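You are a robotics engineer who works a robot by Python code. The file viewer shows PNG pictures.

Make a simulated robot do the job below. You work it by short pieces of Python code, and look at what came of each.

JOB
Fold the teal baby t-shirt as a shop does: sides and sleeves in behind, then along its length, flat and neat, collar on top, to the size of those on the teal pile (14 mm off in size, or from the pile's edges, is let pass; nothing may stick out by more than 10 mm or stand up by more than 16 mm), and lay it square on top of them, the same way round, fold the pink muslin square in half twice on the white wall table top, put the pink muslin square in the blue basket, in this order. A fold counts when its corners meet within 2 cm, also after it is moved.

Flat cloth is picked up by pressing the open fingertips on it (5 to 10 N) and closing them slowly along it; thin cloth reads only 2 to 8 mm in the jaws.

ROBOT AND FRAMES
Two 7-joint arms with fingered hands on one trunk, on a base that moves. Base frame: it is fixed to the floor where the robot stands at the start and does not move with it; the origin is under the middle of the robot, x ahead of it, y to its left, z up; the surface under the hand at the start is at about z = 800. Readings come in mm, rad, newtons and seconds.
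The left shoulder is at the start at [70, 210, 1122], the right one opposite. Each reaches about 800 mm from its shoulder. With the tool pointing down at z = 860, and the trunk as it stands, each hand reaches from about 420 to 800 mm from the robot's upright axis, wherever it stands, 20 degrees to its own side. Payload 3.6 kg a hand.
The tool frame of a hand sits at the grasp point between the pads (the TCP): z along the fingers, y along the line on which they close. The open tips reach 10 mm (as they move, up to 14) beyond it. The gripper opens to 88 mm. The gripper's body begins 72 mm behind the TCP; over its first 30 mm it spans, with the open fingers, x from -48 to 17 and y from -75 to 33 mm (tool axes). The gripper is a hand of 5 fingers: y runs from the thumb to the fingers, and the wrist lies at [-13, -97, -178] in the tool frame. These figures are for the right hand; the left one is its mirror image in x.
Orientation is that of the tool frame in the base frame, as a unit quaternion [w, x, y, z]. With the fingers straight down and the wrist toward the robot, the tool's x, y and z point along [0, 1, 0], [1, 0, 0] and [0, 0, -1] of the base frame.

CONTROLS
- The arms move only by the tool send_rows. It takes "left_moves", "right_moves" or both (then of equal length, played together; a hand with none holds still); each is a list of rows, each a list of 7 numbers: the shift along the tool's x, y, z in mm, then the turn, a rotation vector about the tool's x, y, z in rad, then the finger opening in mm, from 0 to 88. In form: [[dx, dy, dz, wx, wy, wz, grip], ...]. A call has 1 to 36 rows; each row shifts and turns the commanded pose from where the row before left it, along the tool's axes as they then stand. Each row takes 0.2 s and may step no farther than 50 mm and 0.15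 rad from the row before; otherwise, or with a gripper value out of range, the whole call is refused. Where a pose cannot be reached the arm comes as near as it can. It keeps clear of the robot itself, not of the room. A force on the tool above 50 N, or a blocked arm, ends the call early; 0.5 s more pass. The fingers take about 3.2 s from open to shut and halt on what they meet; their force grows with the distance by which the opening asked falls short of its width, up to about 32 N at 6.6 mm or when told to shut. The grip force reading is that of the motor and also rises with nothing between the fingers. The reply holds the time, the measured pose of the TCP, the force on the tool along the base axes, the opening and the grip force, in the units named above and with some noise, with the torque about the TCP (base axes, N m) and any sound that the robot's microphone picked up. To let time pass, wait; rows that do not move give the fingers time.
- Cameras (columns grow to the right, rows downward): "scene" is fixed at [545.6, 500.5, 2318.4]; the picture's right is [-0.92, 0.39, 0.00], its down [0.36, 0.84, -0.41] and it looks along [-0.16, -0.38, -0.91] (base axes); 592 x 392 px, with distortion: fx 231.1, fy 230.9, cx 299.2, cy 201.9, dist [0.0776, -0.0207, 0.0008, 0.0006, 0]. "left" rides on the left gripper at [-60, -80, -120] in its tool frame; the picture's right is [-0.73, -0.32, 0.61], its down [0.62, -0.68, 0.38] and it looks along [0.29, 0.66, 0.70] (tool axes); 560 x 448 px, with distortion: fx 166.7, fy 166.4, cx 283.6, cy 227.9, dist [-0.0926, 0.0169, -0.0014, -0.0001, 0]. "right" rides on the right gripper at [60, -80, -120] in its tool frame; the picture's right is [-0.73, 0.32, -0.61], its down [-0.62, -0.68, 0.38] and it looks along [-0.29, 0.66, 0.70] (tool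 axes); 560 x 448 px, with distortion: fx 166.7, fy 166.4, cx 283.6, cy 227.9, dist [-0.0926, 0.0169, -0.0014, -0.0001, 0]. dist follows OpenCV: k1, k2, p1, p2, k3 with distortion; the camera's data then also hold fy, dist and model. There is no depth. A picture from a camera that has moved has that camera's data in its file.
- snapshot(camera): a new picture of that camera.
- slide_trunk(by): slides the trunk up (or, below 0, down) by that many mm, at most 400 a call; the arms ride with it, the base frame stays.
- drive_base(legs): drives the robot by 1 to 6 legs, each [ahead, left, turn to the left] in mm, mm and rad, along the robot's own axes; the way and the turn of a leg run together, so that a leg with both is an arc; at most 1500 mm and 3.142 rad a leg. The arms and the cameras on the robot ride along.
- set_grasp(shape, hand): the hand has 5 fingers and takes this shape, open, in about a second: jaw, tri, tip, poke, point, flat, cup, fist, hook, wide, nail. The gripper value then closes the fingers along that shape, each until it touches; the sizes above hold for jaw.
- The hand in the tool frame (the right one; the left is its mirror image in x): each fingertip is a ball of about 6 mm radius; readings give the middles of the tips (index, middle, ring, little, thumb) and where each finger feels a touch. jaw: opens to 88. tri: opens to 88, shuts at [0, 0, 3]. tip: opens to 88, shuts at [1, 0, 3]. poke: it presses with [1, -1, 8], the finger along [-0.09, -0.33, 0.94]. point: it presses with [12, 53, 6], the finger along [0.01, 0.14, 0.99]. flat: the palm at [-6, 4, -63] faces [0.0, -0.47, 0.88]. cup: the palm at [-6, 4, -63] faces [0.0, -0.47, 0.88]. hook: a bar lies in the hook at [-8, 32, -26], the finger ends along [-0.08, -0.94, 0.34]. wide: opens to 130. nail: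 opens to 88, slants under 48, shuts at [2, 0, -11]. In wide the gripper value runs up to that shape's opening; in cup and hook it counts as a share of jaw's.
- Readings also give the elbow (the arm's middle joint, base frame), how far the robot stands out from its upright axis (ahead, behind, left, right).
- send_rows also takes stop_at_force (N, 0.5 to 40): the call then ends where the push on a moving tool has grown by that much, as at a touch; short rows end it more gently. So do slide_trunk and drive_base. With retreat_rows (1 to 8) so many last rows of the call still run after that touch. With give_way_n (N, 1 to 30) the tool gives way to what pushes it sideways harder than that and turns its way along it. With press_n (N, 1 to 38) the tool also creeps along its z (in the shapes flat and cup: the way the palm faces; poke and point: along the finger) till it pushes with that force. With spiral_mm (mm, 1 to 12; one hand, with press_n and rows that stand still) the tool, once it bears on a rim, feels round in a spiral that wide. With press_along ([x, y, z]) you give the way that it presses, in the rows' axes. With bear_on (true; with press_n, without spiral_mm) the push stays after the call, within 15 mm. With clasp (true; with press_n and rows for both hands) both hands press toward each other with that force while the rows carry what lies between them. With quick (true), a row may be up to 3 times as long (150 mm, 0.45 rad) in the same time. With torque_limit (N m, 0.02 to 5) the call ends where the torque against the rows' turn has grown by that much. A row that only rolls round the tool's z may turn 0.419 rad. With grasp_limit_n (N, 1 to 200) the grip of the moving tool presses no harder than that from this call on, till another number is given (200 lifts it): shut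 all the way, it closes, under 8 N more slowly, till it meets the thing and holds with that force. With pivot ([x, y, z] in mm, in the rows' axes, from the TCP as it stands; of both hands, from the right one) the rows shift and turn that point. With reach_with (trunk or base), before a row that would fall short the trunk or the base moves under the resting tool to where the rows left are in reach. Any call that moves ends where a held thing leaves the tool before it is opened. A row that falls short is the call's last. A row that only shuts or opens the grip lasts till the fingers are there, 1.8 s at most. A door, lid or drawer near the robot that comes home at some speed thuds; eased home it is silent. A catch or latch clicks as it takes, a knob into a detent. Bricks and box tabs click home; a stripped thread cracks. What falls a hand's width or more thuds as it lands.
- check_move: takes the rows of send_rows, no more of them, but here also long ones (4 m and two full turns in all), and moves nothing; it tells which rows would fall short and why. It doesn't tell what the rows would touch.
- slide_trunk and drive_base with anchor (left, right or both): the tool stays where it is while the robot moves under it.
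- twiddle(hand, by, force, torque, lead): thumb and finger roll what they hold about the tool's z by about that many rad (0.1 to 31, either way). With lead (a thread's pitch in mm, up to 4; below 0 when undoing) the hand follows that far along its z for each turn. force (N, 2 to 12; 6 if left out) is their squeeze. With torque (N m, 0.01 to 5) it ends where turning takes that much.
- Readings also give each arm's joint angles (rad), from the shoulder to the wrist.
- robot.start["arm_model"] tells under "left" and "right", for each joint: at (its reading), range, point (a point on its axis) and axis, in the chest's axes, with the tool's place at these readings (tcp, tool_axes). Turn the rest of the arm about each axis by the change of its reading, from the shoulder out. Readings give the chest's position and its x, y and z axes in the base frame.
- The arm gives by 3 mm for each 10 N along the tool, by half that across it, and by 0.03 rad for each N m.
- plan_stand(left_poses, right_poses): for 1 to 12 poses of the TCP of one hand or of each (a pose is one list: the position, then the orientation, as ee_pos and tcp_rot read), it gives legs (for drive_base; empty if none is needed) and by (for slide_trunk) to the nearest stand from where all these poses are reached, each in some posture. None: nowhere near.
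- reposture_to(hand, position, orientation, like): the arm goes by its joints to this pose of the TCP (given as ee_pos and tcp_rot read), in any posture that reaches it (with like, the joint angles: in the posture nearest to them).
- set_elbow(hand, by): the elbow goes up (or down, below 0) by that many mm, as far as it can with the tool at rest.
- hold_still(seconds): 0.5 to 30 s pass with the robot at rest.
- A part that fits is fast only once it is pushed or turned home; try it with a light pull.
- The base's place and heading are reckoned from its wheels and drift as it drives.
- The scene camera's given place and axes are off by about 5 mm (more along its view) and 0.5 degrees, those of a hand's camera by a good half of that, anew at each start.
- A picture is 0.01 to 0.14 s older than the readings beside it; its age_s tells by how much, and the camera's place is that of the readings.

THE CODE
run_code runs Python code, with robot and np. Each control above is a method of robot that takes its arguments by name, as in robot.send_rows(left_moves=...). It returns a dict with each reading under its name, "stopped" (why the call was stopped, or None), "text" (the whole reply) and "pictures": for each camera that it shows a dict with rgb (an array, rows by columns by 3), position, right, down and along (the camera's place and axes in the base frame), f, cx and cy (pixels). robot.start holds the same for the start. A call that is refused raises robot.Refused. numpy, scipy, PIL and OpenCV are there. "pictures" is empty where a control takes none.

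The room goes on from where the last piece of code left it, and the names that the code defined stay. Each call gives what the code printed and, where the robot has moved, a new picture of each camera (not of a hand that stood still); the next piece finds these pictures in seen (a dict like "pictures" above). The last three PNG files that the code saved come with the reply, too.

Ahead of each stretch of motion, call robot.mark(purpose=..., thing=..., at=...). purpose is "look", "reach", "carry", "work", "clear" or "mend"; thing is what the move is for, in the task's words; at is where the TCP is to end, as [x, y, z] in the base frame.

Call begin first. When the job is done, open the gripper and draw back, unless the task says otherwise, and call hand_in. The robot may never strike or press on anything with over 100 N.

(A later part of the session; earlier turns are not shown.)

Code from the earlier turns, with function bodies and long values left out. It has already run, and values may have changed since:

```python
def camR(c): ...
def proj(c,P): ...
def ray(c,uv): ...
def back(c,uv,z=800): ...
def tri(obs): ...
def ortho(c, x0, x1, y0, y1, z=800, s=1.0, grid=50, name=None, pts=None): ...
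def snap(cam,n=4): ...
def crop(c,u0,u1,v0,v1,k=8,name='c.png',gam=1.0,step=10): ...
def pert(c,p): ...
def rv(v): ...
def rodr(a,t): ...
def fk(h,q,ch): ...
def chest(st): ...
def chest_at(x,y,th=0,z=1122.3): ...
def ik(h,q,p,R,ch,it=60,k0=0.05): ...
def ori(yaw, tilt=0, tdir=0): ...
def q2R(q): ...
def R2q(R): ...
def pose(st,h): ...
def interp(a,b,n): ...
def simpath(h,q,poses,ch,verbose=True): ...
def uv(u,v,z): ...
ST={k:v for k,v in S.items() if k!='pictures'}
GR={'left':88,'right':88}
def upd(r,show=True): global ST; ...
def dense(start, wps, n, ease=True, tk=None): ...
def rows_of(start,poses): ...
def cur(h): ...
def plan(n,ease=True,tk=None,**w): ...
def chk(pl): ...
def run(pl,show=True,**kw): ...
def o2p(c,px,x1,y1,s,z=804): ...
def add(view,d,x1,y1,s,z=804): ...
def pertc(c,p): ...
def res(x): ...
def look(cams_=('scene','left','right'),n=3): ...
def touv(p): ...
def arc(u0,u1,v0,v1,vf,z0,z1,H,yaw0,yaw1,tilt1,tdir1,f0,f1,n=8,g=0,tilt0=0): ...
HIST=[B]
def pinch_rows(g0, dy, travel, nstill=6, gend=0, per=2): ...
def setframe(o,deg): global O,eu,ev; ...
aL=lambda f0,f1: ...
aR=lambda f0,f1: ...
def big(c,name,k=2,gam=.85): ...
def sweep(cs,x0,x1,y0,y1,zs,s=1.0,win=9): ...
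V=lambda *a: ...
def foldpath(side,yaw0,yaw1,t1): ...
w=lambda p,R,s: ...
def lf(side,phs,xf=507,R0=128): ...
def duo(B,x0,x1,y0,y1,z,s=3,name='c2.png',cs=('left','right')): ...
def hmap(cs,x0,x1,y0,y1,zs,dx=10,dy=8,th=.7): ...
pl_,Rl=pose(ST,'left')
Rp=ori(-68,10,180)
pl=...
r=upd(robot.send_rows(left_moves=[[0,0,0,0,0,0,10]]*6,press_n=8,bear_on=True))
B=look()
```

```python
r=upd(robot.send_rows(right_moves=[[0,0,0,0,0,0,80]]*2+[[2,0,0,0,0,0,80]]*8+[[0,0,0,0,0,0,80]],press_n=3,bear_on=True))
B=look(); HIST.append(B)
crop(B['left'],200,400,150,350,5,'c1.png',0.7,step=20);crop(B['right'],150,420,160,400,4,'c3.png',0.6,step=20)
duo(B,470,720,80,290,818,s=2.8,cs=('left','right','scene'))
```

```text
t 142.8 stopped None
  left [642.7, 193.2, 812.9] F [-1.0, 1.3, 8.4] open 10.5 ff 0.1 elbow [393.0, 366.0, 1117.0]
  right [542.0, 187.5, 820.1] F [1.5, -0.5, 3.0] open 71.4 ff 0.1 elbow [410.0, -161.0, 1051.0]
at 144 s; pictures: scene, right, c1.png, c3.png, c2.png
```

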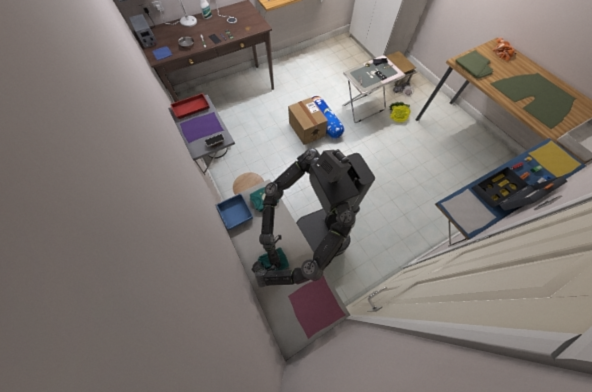

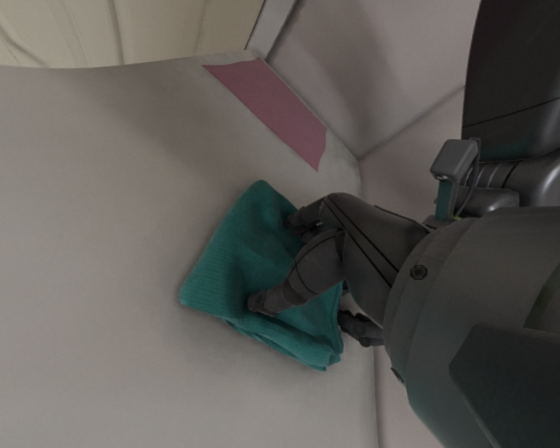

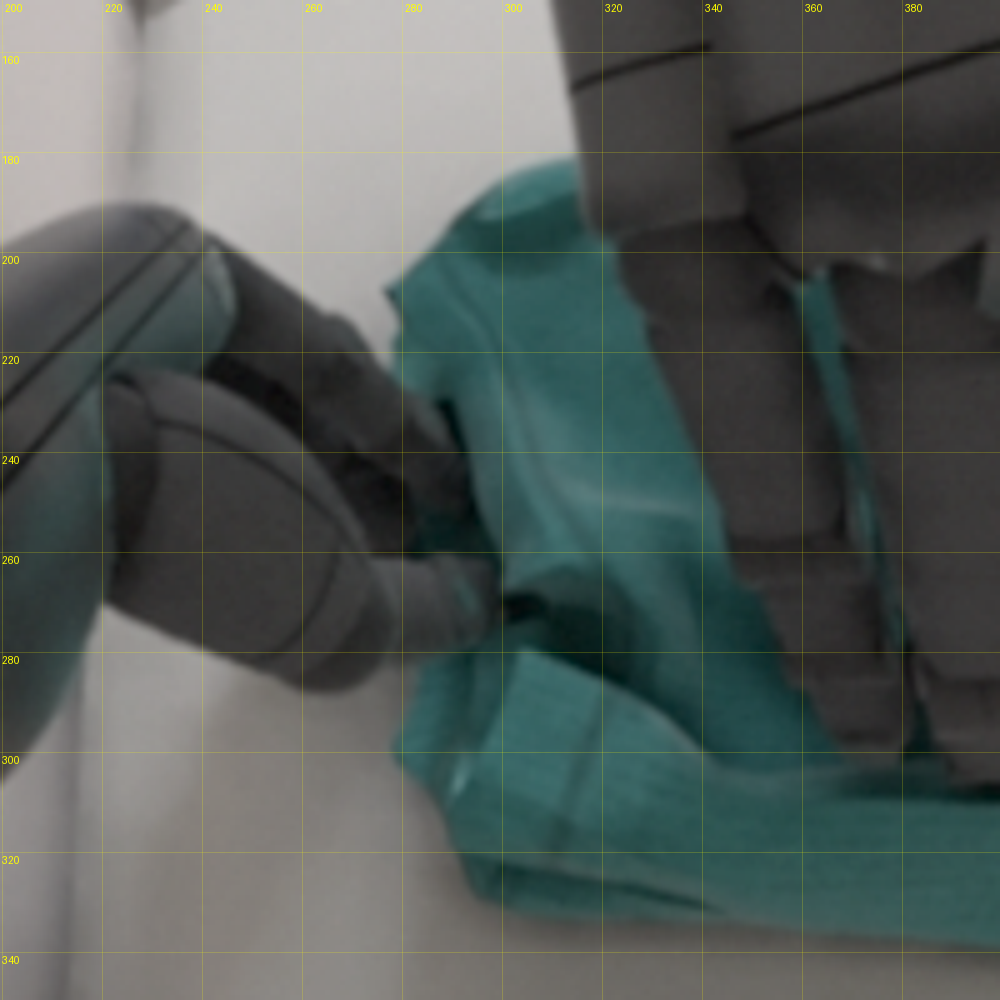

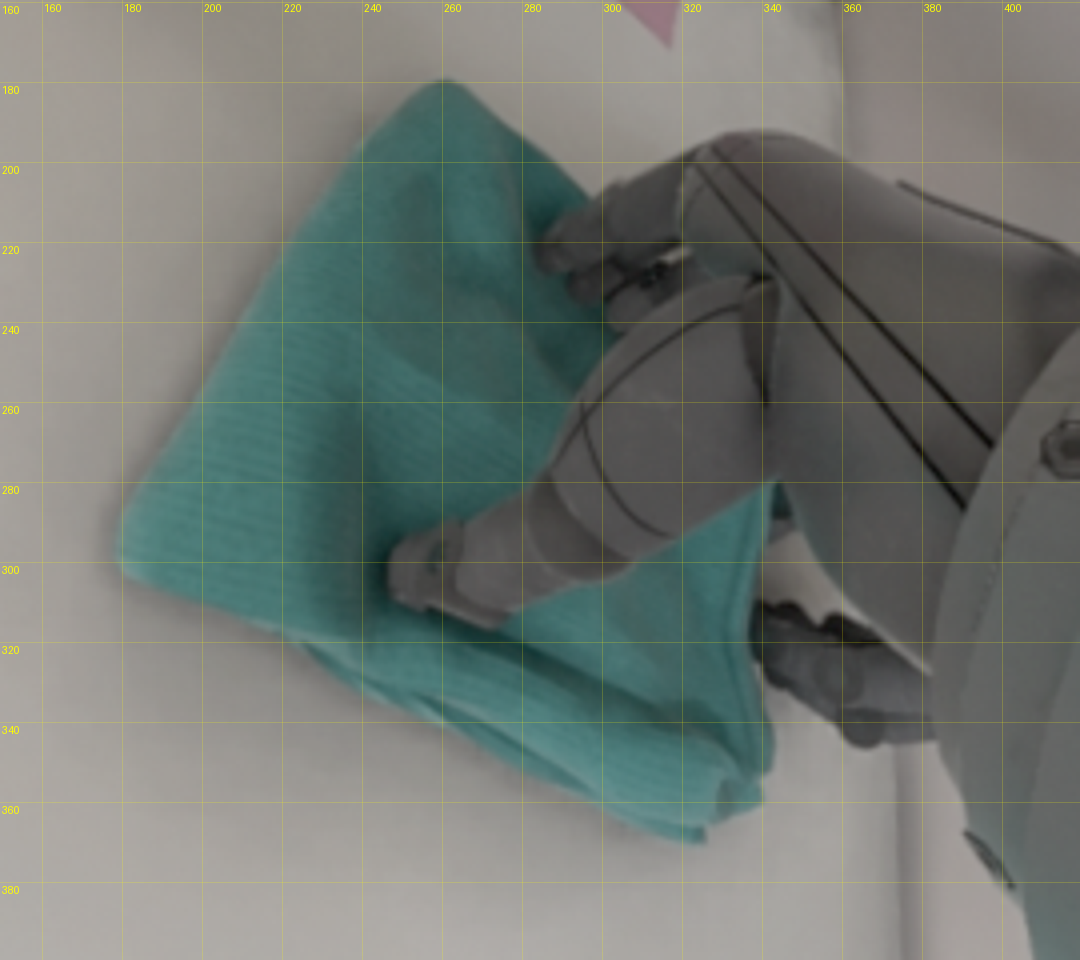

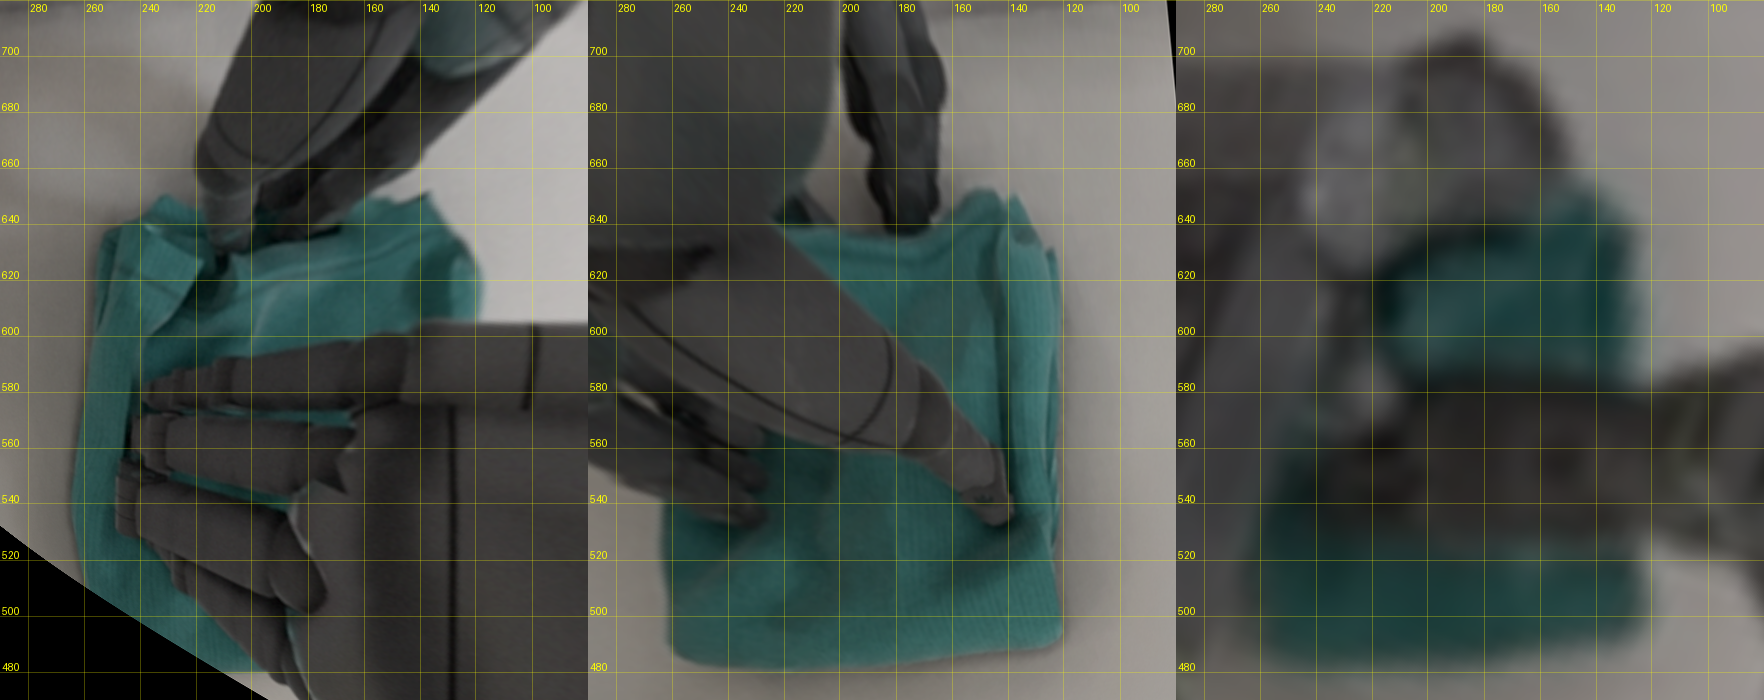

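```python
pl_,Rl=pose(ST,'left')
robot.mark(purpose='clear',thing='teal baby t-shirt collar',at=[610,290,950])
r=run(plan(14,left=[(pl_+[4,0,8],Rl,10),(pl_+[18,4,45],Rl,10),(V(640,270,930),ori(-60),20)],tk=[0,.8,1.8,3.2]))
B=look(); HIST.append(B)
duo(B,460,700,80,290,816,s=2.8,cs=('left','right','scene'),name='c1.png')
robot.mark(purpose='carry',thing='teal baby t-shirt',at=[587,-25,820])
pr,Rr=pose(ST,'right')
pl=plan(22,right=[(V(587,-25,pr[2]),ori(94),80)]); chk(pl)
r=run(pl,press_n=4,bear_on=True)
B=look(); HIST.append(B)
duo(B,480,740,-130,80,816,s=2.8,cs=('left','right','scene'))
```

```text
t 147.4 stopped None
  left [639.5, 269.6, 927.2] F [-0.2, -0.6, 0.1] open 19.4 ff 0.0 elbow [331.0, 448.0, 1184.0]
  right [542.0, 188.2, 819.9] F [0.4, -0.1, 3.0] open 71.7 ff 0.1 elbow [409.0, -160.0, 1053.0]
  err left [-0.5 -0.4 -2.8] deg 0.4
right_moves max step 17.2 rot 0.006
every row is in reach
right fingertips at the last pose, as now bent (base frame): [[579.0, 20.0, 816.0], [594.0, 21.0, 816.0], [607.0, 22.0, 819.0], [620.0, 23.0, 834.0], [590.0, -68.0, 817.0]]
t 153.7 stopped None
  left [639.4, 269.6, 927.0] F [-0.4, -0.6, -0.1] open 19.4 ff 0.1 elbow [332.0, 448.0, 1183.0]
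  right [587.9, -24.8, 819.2] F [-0.4, 1.6, 4.8] open 71.4 ff 0.1 elbow [389.0, -316.0, 1047.0]
  err right [ 0.9  0.2 -0.7] deg 0.5
at 155 s; pictures: scene, right, left, c1.png, c2.png
```

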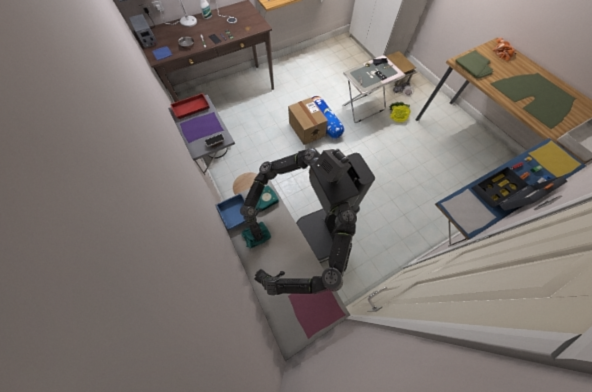

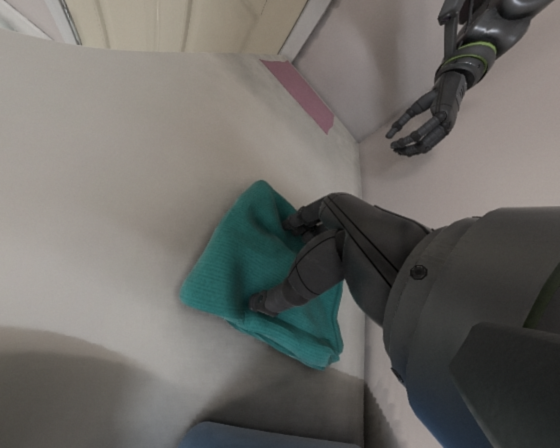

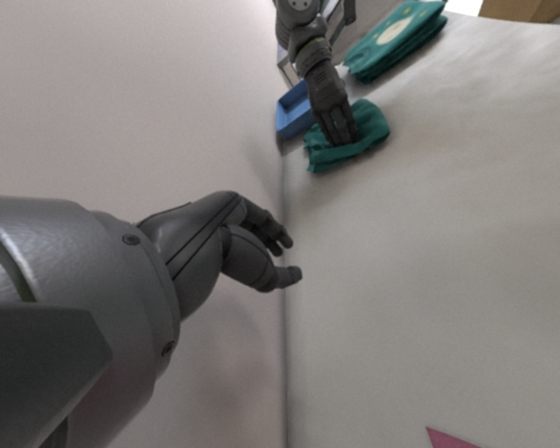

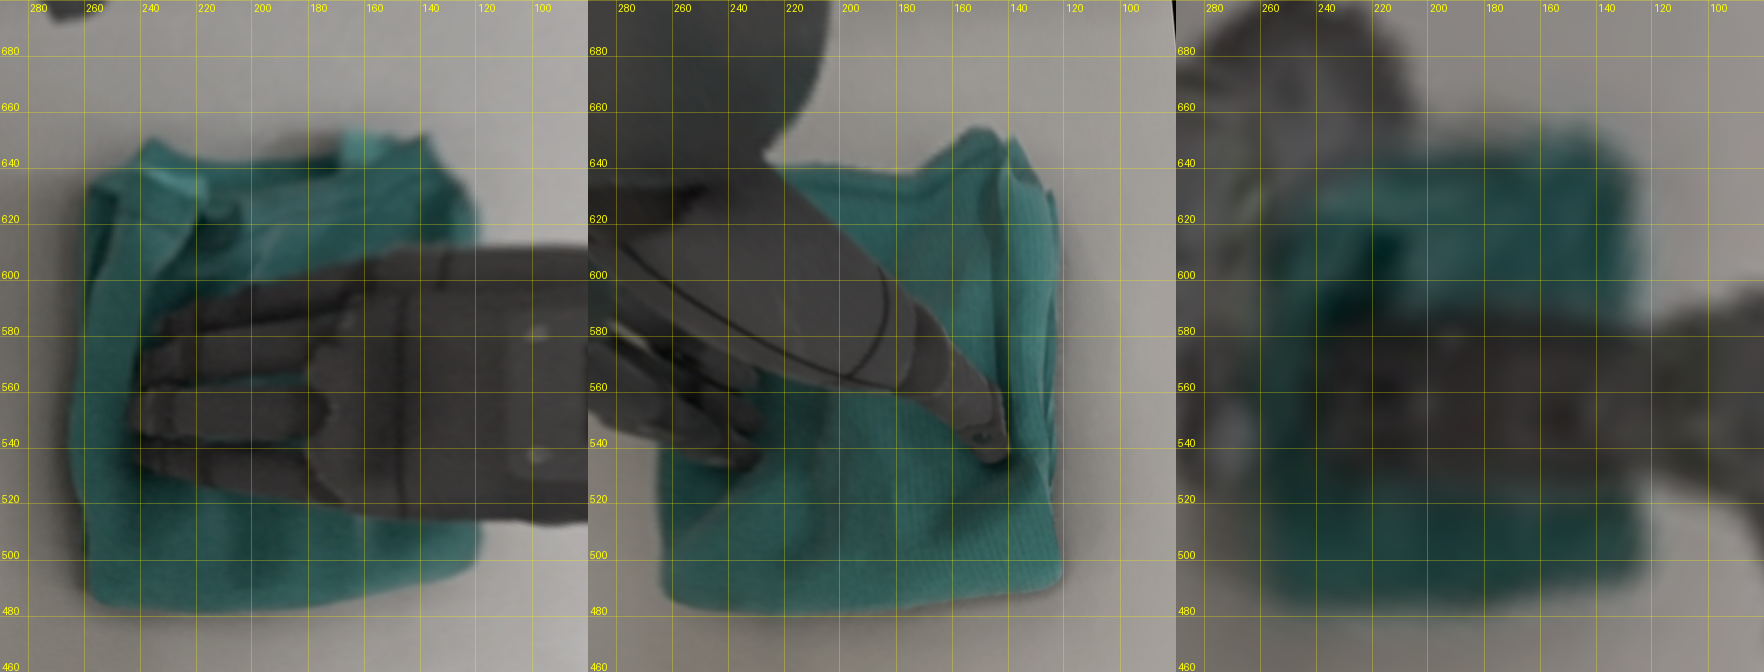

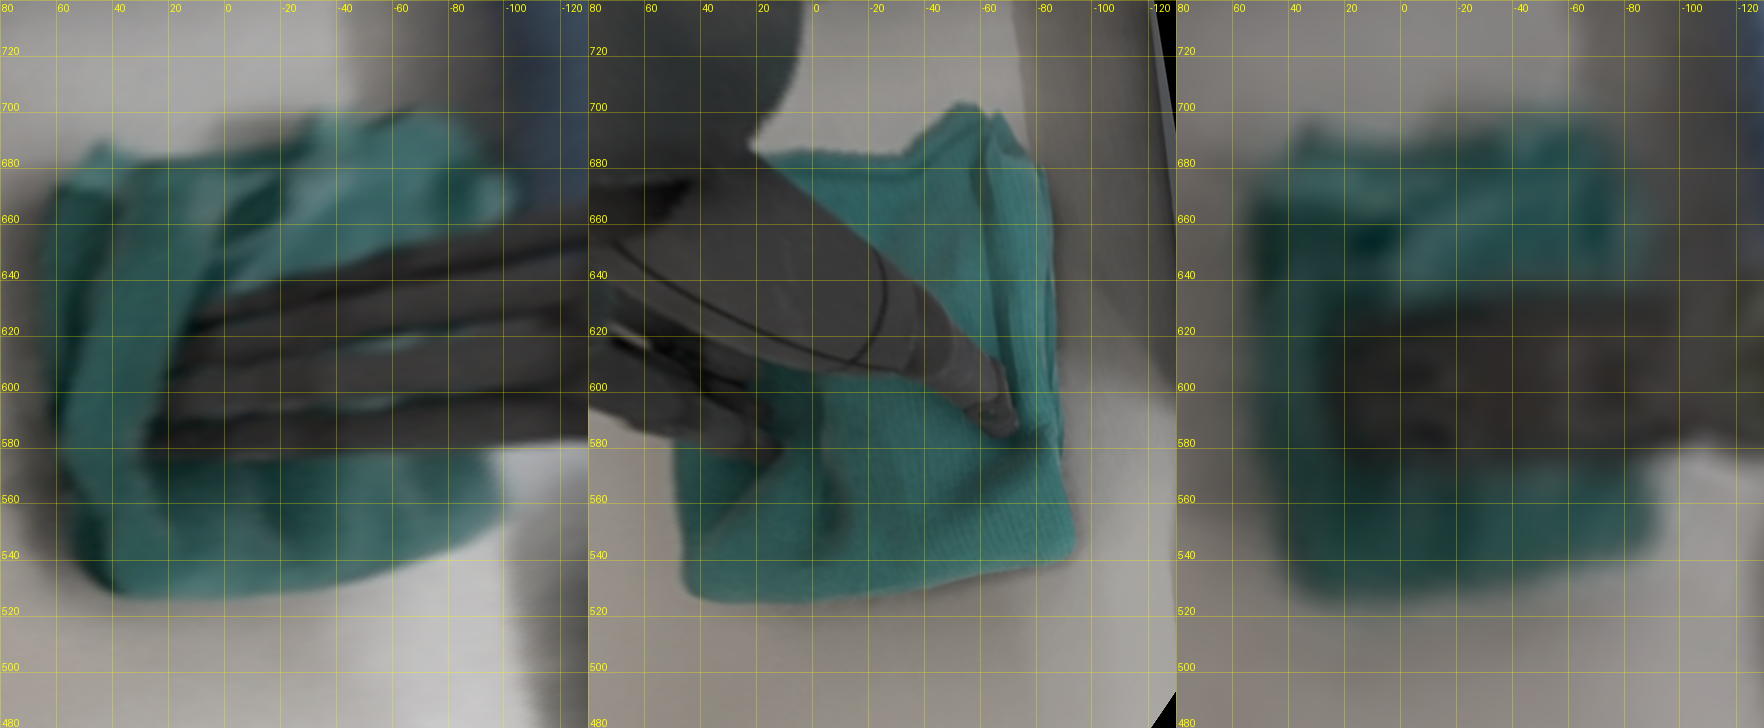

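```python
robot.mark(purpose='carry',thing='teal baby t-shirt',at=[412,-25,820])
r=upd(robot.drive_base(legs=[[-176,0,0]]))
print(r['robot x, y, heading'],r['chest position'])
B=look(); HIST.append(B)
duo(B,300,560,-130,80,816,s=2.8,cs=('left','right','scene'))
qL=ST['left_joint angles'];qR=ST['right_joint angles']; ch=chest(ST); py=-25; ex=337
P=[(V(410,-30,880),ori(94,0,0)),(V(310,py-20,880),ori(150,40,7)),(V(ex-70,py-8,810),ori(187,72,7)),(V(ex-12,py,805),ori(187,72,7)),
   (V(ex+30,py,890),ori(187,55,7)),(V(ex+80,py-10,975),ori(175,35,7)),(V(440,-110,1010),ori(90,10,0)),(V(490,-230,1030),ori(20,5,10)),(V(480,-250,960),ori(10,30,10)),(V(430,-260,855),ori(10,58,10)),(V(370,-270,850),ori(10,60,10))]
simpath('right',qR,P,ch)
```

```text
t 164.1 stopped None
  left [460.2, 270.1, 926.4] F [-0.6, -0.6, 0.5] open 19.4 ff 0.1 elbow [151.0, 448.0, 1183.0]
  right [408.8, -24.5, 818.9] F [-1.2, 0.1, 4.6] open 71.7 ff 0.1 elbow [211.0, -316.0, 1047.0]
[-117.0, 0.1, 0.002] [-110.1, 1.0, 1185.5]
right [410. -30. 880.] err 0.0 q [1.17, 0.5, -1.35, 1.4, 1.71, -1.09, -0.9] marg 0.33 elbow [ 222. -331. 1079.]
right [310. -45. 880.] err 0.0 q [1.34, 0.68, -1.7, 2.1, 1.2, -1.03, -1.27] marg 0.38 elbow [ 207. -381. 1121.]
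right [267. -33. 810.] err 12.8 q [1.4, 0.2, -2.32, 2.16, 0.39, -1.39, -0.88] marg 0.02 elbow [ 255. -250. 1112.]
right [325. -25. 805.] err 0.0 q [1.37, 0.27, -2.21, 2.0, 0.43, -1.29, -1.07] marg 0.13 elbow [ 251. -268. 1108.]
right [367. -25. 890.] err 0.0 q [1.64, 0.35, -2.02, 1.94, 1.13, -1.15, -1.52] marg 0.27 elbow [ 257. -289. 1192.]
right [417. -35. 975.] err 0.0 q [1.76, 0.37, -1.86, 1.55, 1.84, -1.27, -1.97] marg 0.15 elbow [ 252. -294. 1233.]
right [ 440. -110. 1010.] err 0.0 q [1.57, 0.76, -1.56, 1.58, 1.94, -1.01, -0.91] marg 0.40 elbow [ 202. -400. 1185.]
right [ 490. -230. 1030.] err 0.0 q [1.56, 0.99, -1.51, 1.72, 1.25, -0.96, 0.47] marg 0.46 elbow [ 153. -450. 1184.]
right [ 480. -250.  960.] err 0.0 q [1.06, 1.15, -1.35, 1.96, 0.19, -0.65, 1.28] marg 0.55 elbow [  93. -480. 1117.]
right [ 430. -260.  855.] err 0.0 q [0.28, 1.0, -0.98, 1.74, -1.46, -0.74, 2.4] marg 0.60 elbow [  25. -455. 1010.]
right [ 370. -270.  850.] err 0.0 q [0.11, 1.1, -0.98, 1.84, -1.56, -0.9, 2.46] marg 0.52 elbow [  -7. -472. 1026.]
at 165 s; pictures: scene, right, left, c2.png
```

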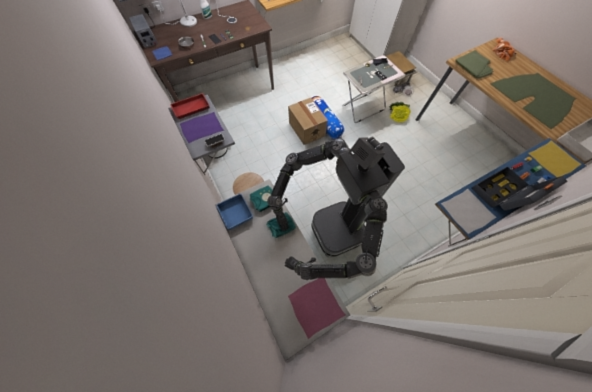

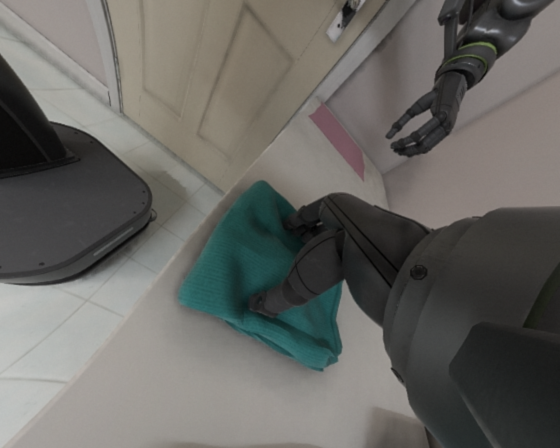

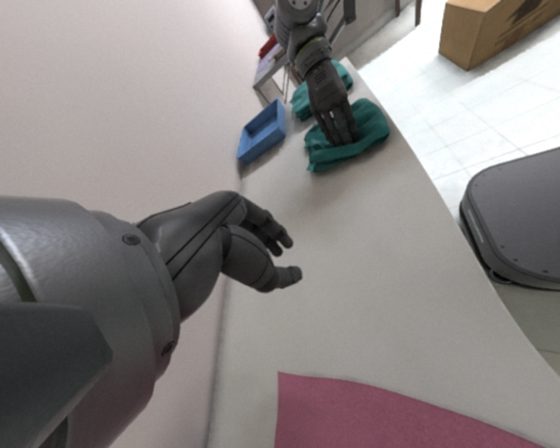

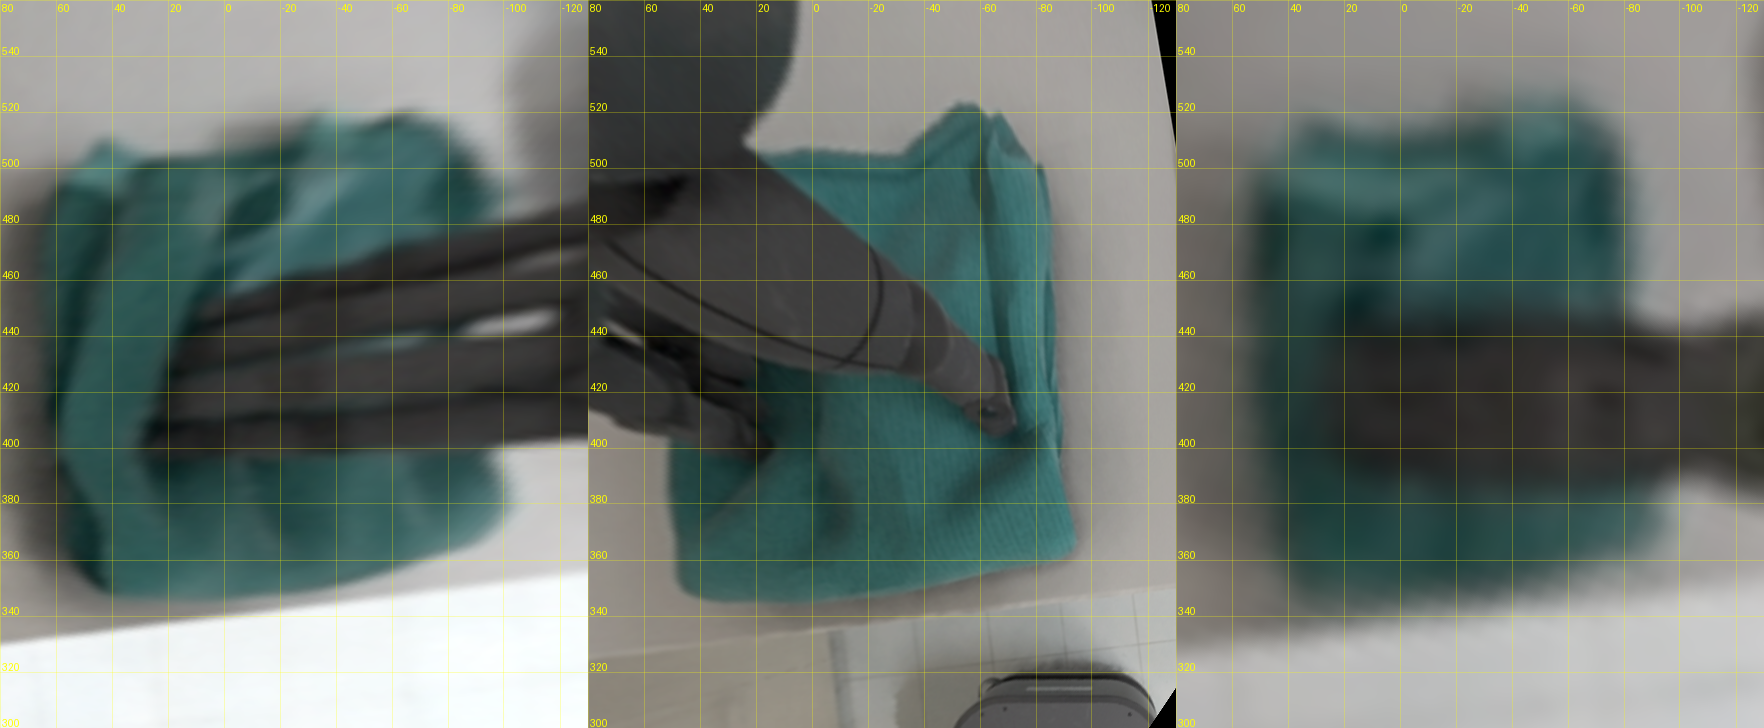

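```python
pr,Rr=pose(ST,'right')
robot.mark(purpose='clear',thing='teal baby t-shirt',at=[330,-150,900])
r=run(plan(14,right=[(pr+[0,0,35],Rr,76),(V(350,-130,905),ori(130,25,7),60)],tk=[0,1,3]))
robot.mark(purpose='reach',thing='teal baby t-shirt',at=[385,-25,820])
r=upd(robot.set_grasp(shape='flat',hand='left')); GR['left']=88
print(r['text'])
B=look(); HIST.append(B)
big(B['left'],'c1.png');big(B['right'],'c3.png')
duo(B,300,560,-130,80,820,s=2.8,cs=('left','right','scene'))
hmap([B['left'],B['right']],340,520,-100,60,list(range(798,850)))
```

```text
t 168.7 stopped None
  left [459.7, 269.8, 927.1] F [0.0, -1.0, 0.4] open 19.4 ff 0.1 elbow [151.0, 448.0, 1183.0]
  right [349.2, -130.3, 905.3] F [0.1, -0.4, 0.5] open 59.2 ff 0.0 elbow [152.0, -432.0, 1100.0]
  err right [-0.8 -0.3  0.3] deg 0.2
t 169.6 stopped None
  left [459.7, 269.8, 927.1] F [0.0, -0.8, 0.5] open 80.6 ff 0.0 elbow [151.0, 448.0, 1183.0]
  right [349.3, -130.2, 905.3] F [0.0, -0.1, 0.5] open 59.2 ff 0.2 elbow [152.0, -432.0, 1100.0]
t: 169.6
left_ee_pos: [459.7, 269.8, 927.1]
left_tcp_rot: [-0.004, 0.965, 0.26, -0.001]
left_contact_force: [0.0, -0.8, 0.5]
left_ft_torque: [0.1, 0.01, 0.01]
left_opening: 80.6
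left_finger_force: 0.0
left_shape: flat
left_fingertips: [[-9.5, 77.9, -16.7], [8.8, 86.7, -13.9], [27.7, 76.0, -15.2], [46.2, 59.4, -25.9], [-40.2, 43.9, -37.8]]
left_joint angles: [1.602, 0.97, -1.873, 1.412, 2.122, -0.817, -0.867]
left_elbow: [151.0, 448.0, 1183.0]
right_ee_pos: [349.3, -130.2, 905.3]
right_tcp_rot: [0.209, -0.334, 0.918, -0.049]
right_contact_force: [0.0, -0.1, 0.5]
right_ft_torque: [0.02, 0.02, -0.03]
right_opening: 59.2
right_finger_force: 0.2
right_shape: jaw
right_fingertips: [[4.5, 36.0, 3.6], [-8.6, 36.2, 3.4], [-22.5, 37.0, 0.7], [-35.6, 37.9, -10.6], [0.0, -37.1, 1.6]]
right_joint angles: [1.122, 0.897, -1.3, 1.913, 1.616, -1.162, -1.477]
right_elbow: [152.0, -432.0, 1100.0]
trunk travel left (down, up): [-721.0, 219.0]
robot x, y, heading: [-116.9, 0.1, 0.002]
stands out: [650.0, 270.0, 520.0, 500.0]
chest position: [-110.6, 0.4, 1185.5]
chest axes: [[1.0, 0.0021, -0.003], [-0.0021, 1.0, -0.0003], [0.003, 0.0003, 1.0]]
      60   52   44   36   28   20   12    4   -4  -12  -20  -28  -36  -44  -52  -60  -68  -76  -84  -92
520    9    .    .   17   16   12   14   11    9    8    9   11   17   19   20   20   26   19   20    .
510    .    .   29   22   20   15   15   15   13   10    9   10   11   19   19   24   18   19   20    .
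500    .    .   29   21   21   14    .    .    .    9    .    .    .    .    .    .    .    .   17    .
490   33    .    .    .   23    .    .    .    .    .    .    .    .    .   33    .    .    .    .    .
480    .    .    .    .    .    .    .   46    .    .    .    .    .    .    .    .    .    .    6   46
470    .    .    .    .    .    .    .    .    .    .    .    .    .    .    .    .    .    .   16   17
460    .    .    .    .    .    .    .    .    .    .    .    .    .    .    .    .    .    .    .    .
450    .    .    .    .    .    .    .    .    .    .   24    .    .    .    .    .    .    .    .    .
440    .    .    .    .    .    .    .    .    .    .   24    .    .    .    .    .    .    .    .   13
430    .    .    .    .    .    .    .    .    .    .    .    .    .    .    .    .    .    .    .   14
420    .    .    .    .    .    .    .    .    .    .    .    .    .    .    .    .    .    .    .   16
410    .    .    .    .    .    .    .    .    .    .    .    .    .    .    .    .    .    .   27   18
400    .    .    .    .    .    .    .    .    .   26    .    .    .    .   10    .    .    .    .    .
390    .    .    .    .    5    .    .    .    .    .    .    .    .   10    .    .   26    9   10   11
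380    .    .    .    5    5    .    .    .    .   38    .    .    .    .    .   28    .    .    .    .
370    .    .    .    .    .    .    .    .    .    .    .    .    .    .    .    .    .    .    .    .
360    .    .    .    .    .    .    .    .   46   46    .    .    .    .    .    .    4    .    .    .
350   33   45   45   45    .   42    .    .    .    .    .    .    1    6    6    .    .    .    .    0
at 170 s; pictures: scene, right, left, c1.png, c3.png, c2.png
```

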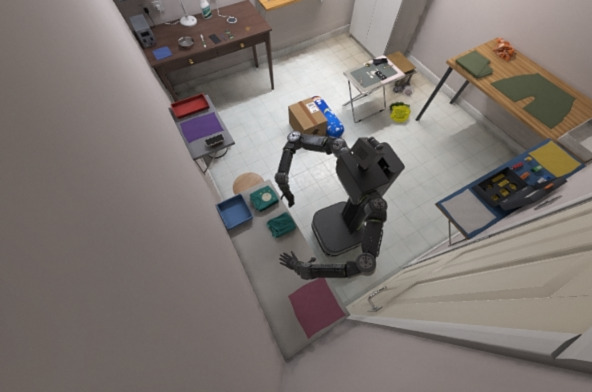

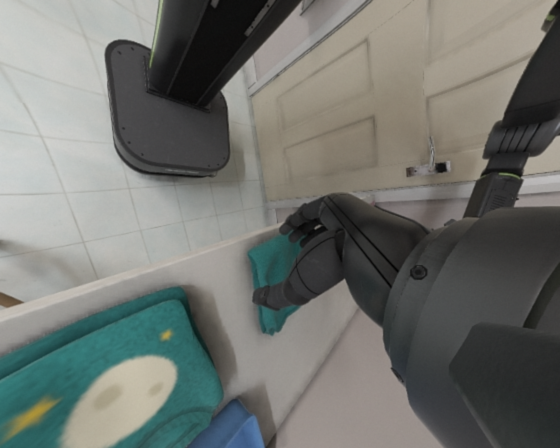

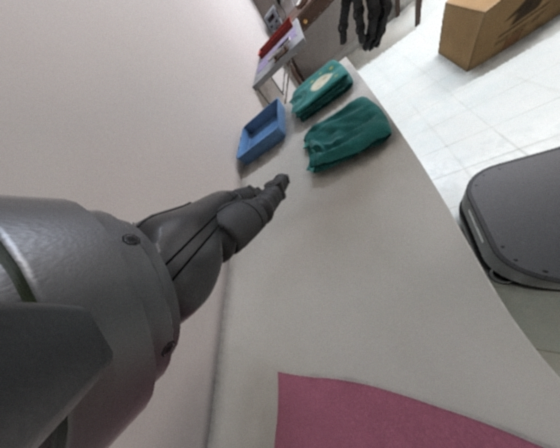

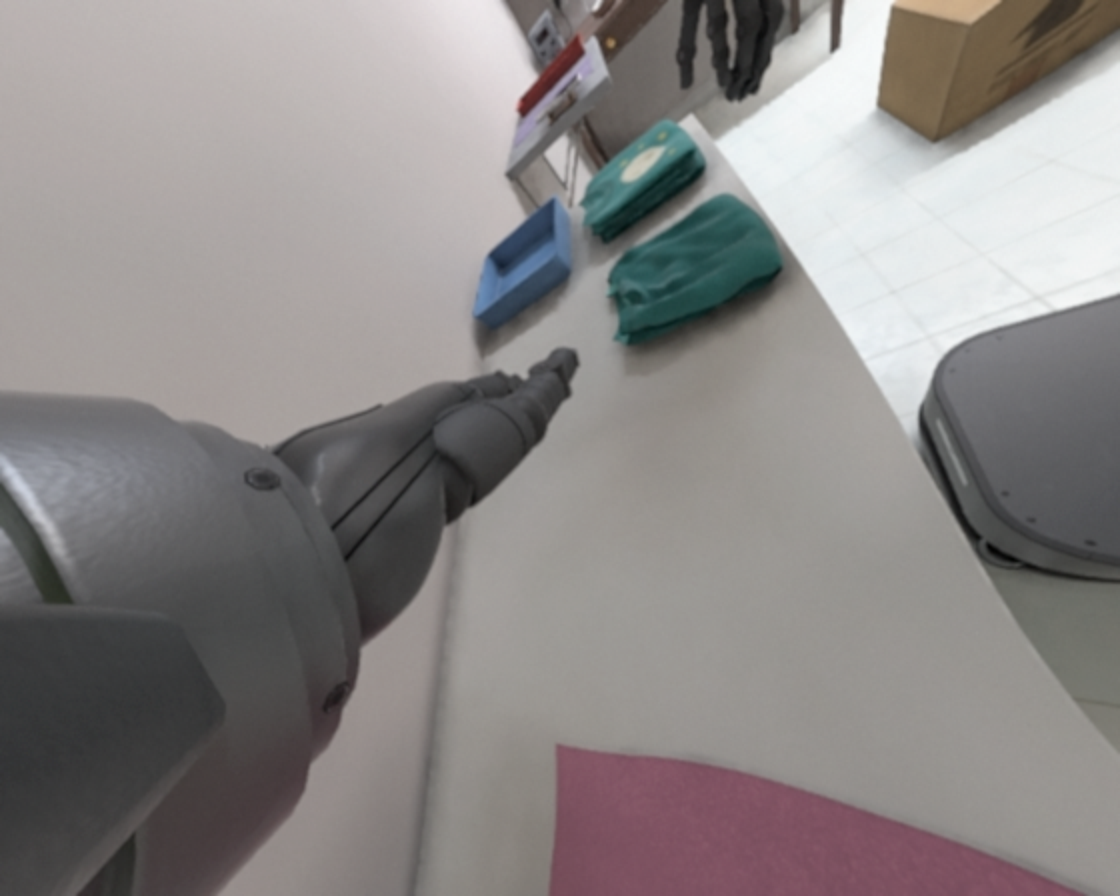

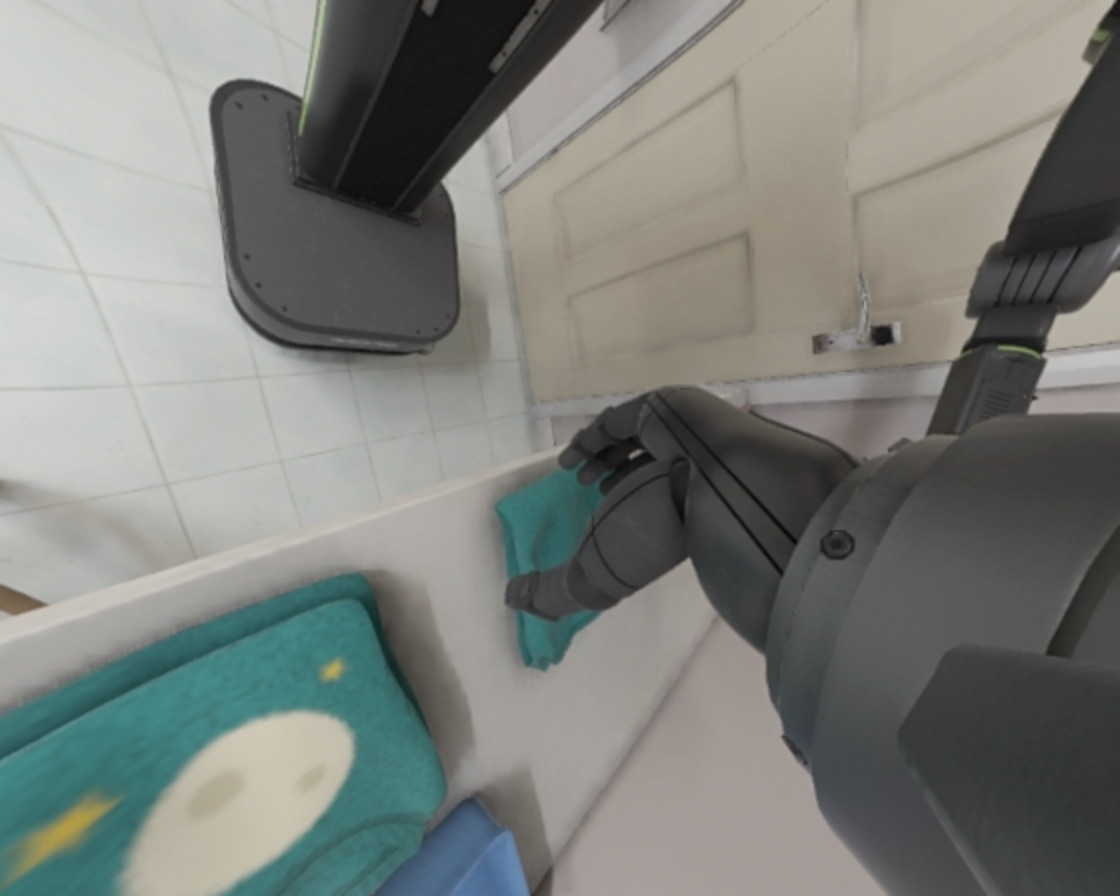

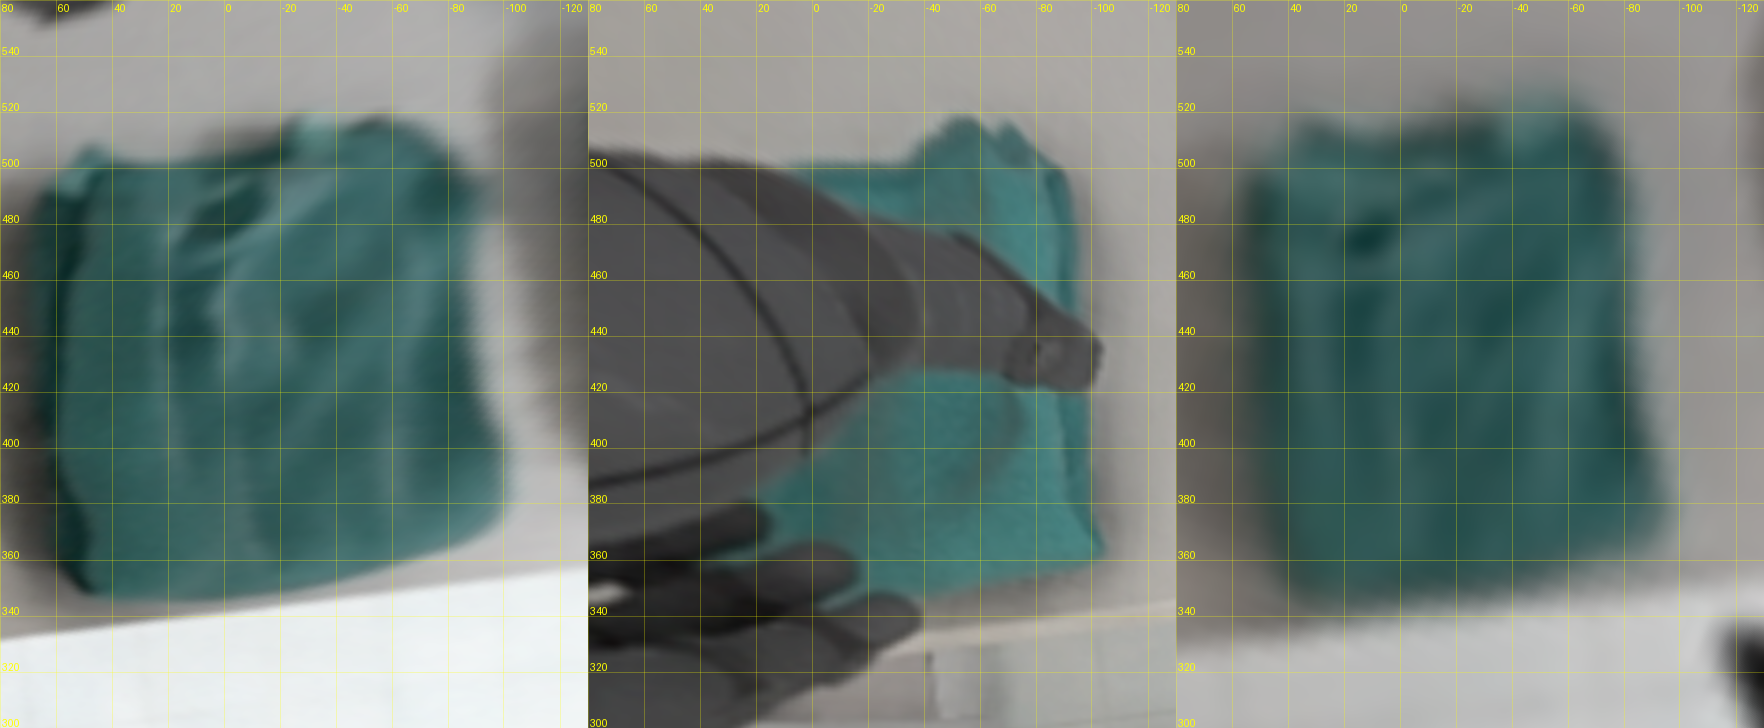

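```python
Rf=ori(-83,31,-83)
robot.mark(purpose='work',thing='teal baby t-shirt',at=[380,-25,765])
pl=plan(22,left=[(V(400,40,850),ori(-78,24,-80),88),(V(380,-22,805),Rf,88),(V(380,-25,772),Rf,88)]); chk(pl)
r=run(pl)
r=upd(robot.send_rows(left_moves=[[0,0,0,0,0,0,88]]*9,press_n=15)); print(r['text'])
B=look(); HIST.append(B)
big(B['left'],'c1.png');crop(B['right'],200,360,170,350,6,'c3.png',0.7,step=20)
```

```text
left_moves max step 27.8 rot 0.059
every row is in reach
left fingertips at the last pose, as now bent (base frame): [[378.0, -84.0, 827.0], [397.0, -91.0, 828.0], [415.0, -80.0, 824.0], [430.0, -56.0, 825.0], [342.0, -48.0, 827.0]]
t 175.2 stopped None
  left [379.9, -25.6, 772.1] F [0.5, -1.4, -0.7] open 80.6 ff 0.2 elbow [170.0, 327.0, 997.0]
  right [349.3, -130.9, 905.2] F [0.2, -0.5, 0.5] open 59.2 ff 0.0 elbow [152.0, -432.0, 1100.0]
  err left [-0.1 -0.6  0.1] deg 0.3
t 177.6 stopped None
  left [380.2, -25.9, 758.6] F [-0.8, -0.4, 15.6] open 80.6 ff 0.2 elbow [167.0, 317.0, 989.0]
  right [348.4, -130.7, 905.6] F [0.7, -1.0, 0.7] open 59.2 ff 0.0 elbow [153.0, -431.0, 1100.0]
t: 177.6
left_ee_pos: [380.2, -25.9, 758.6]
left_tcp_rot: [0.263, 0.963, 0.06, 0.016]
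left_contact_force: [-0.8, -0.4, 15.6]
left_mean force: [0.15, -0.97, 10.54]
left_ft_torque: [0.53, 0.21, -0.06]
left_opening: 80.6
left_finger_force: 0.2
left_shape: flat
left_fingertips: [[-10.4, 80.0, -20.0], [9.2, 88.7, -17.8], [27.7, 82.2, -20.4], [46.4, 62.6, -31.3], [-34.7, 47.2, -38.8]]
left_joint angles: [0.805, 0.445, -1.377, 1.18, 2.412, -0.611, -1.7]
left_elbow: [167.0, 317.0, 989.0]
right_ee_pos: [348.4, -130.7, 905.6]
right_tcp_rot: [0.209, -0.334, 0.918, -0.049]
right_contact_force: [0.7, -1.0, 0.7]
right_mean force: [0.4, -0.77, 0.59]
right_ft_torque: [0.12, 0.1, 0.0]
right_opening: 59.2
right_finger_force: 0.0
right_shape: jaw
right_fingertips: [[4.5, 36.0, 3.6], [-8.6, 36.2, 3.4], [-22.5, 37.0, 0.7], [-35.6, 37.9, -10.6], [0.0, -37.1, 1.6]]
right_joint angles: [1.122, 0.895, -1.302, 1.908, 1.616, -1.162, -1.48]
right_elbow: [153.0, -431.0, 1100.0]
left joints allow a turn about the tool's z of: [1.745, -1.047]
trunk travel left (down, up): [-721.0, 219.0]
robot x, y, heading: [-116.9, 0.1, 0.002]
stands out: [550.0, 270.0, 390.0, 500.0]
chest position: [-113.1, -0.4, 1185.7]
chest axes: [[1.0, 0.0021, -0.0008], [-0.0021, 1.0, 0.0003], [0.0008, -0.0003, 1.0]]
at 178 s; pictures: scene, left, c1.png, c3.png
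```

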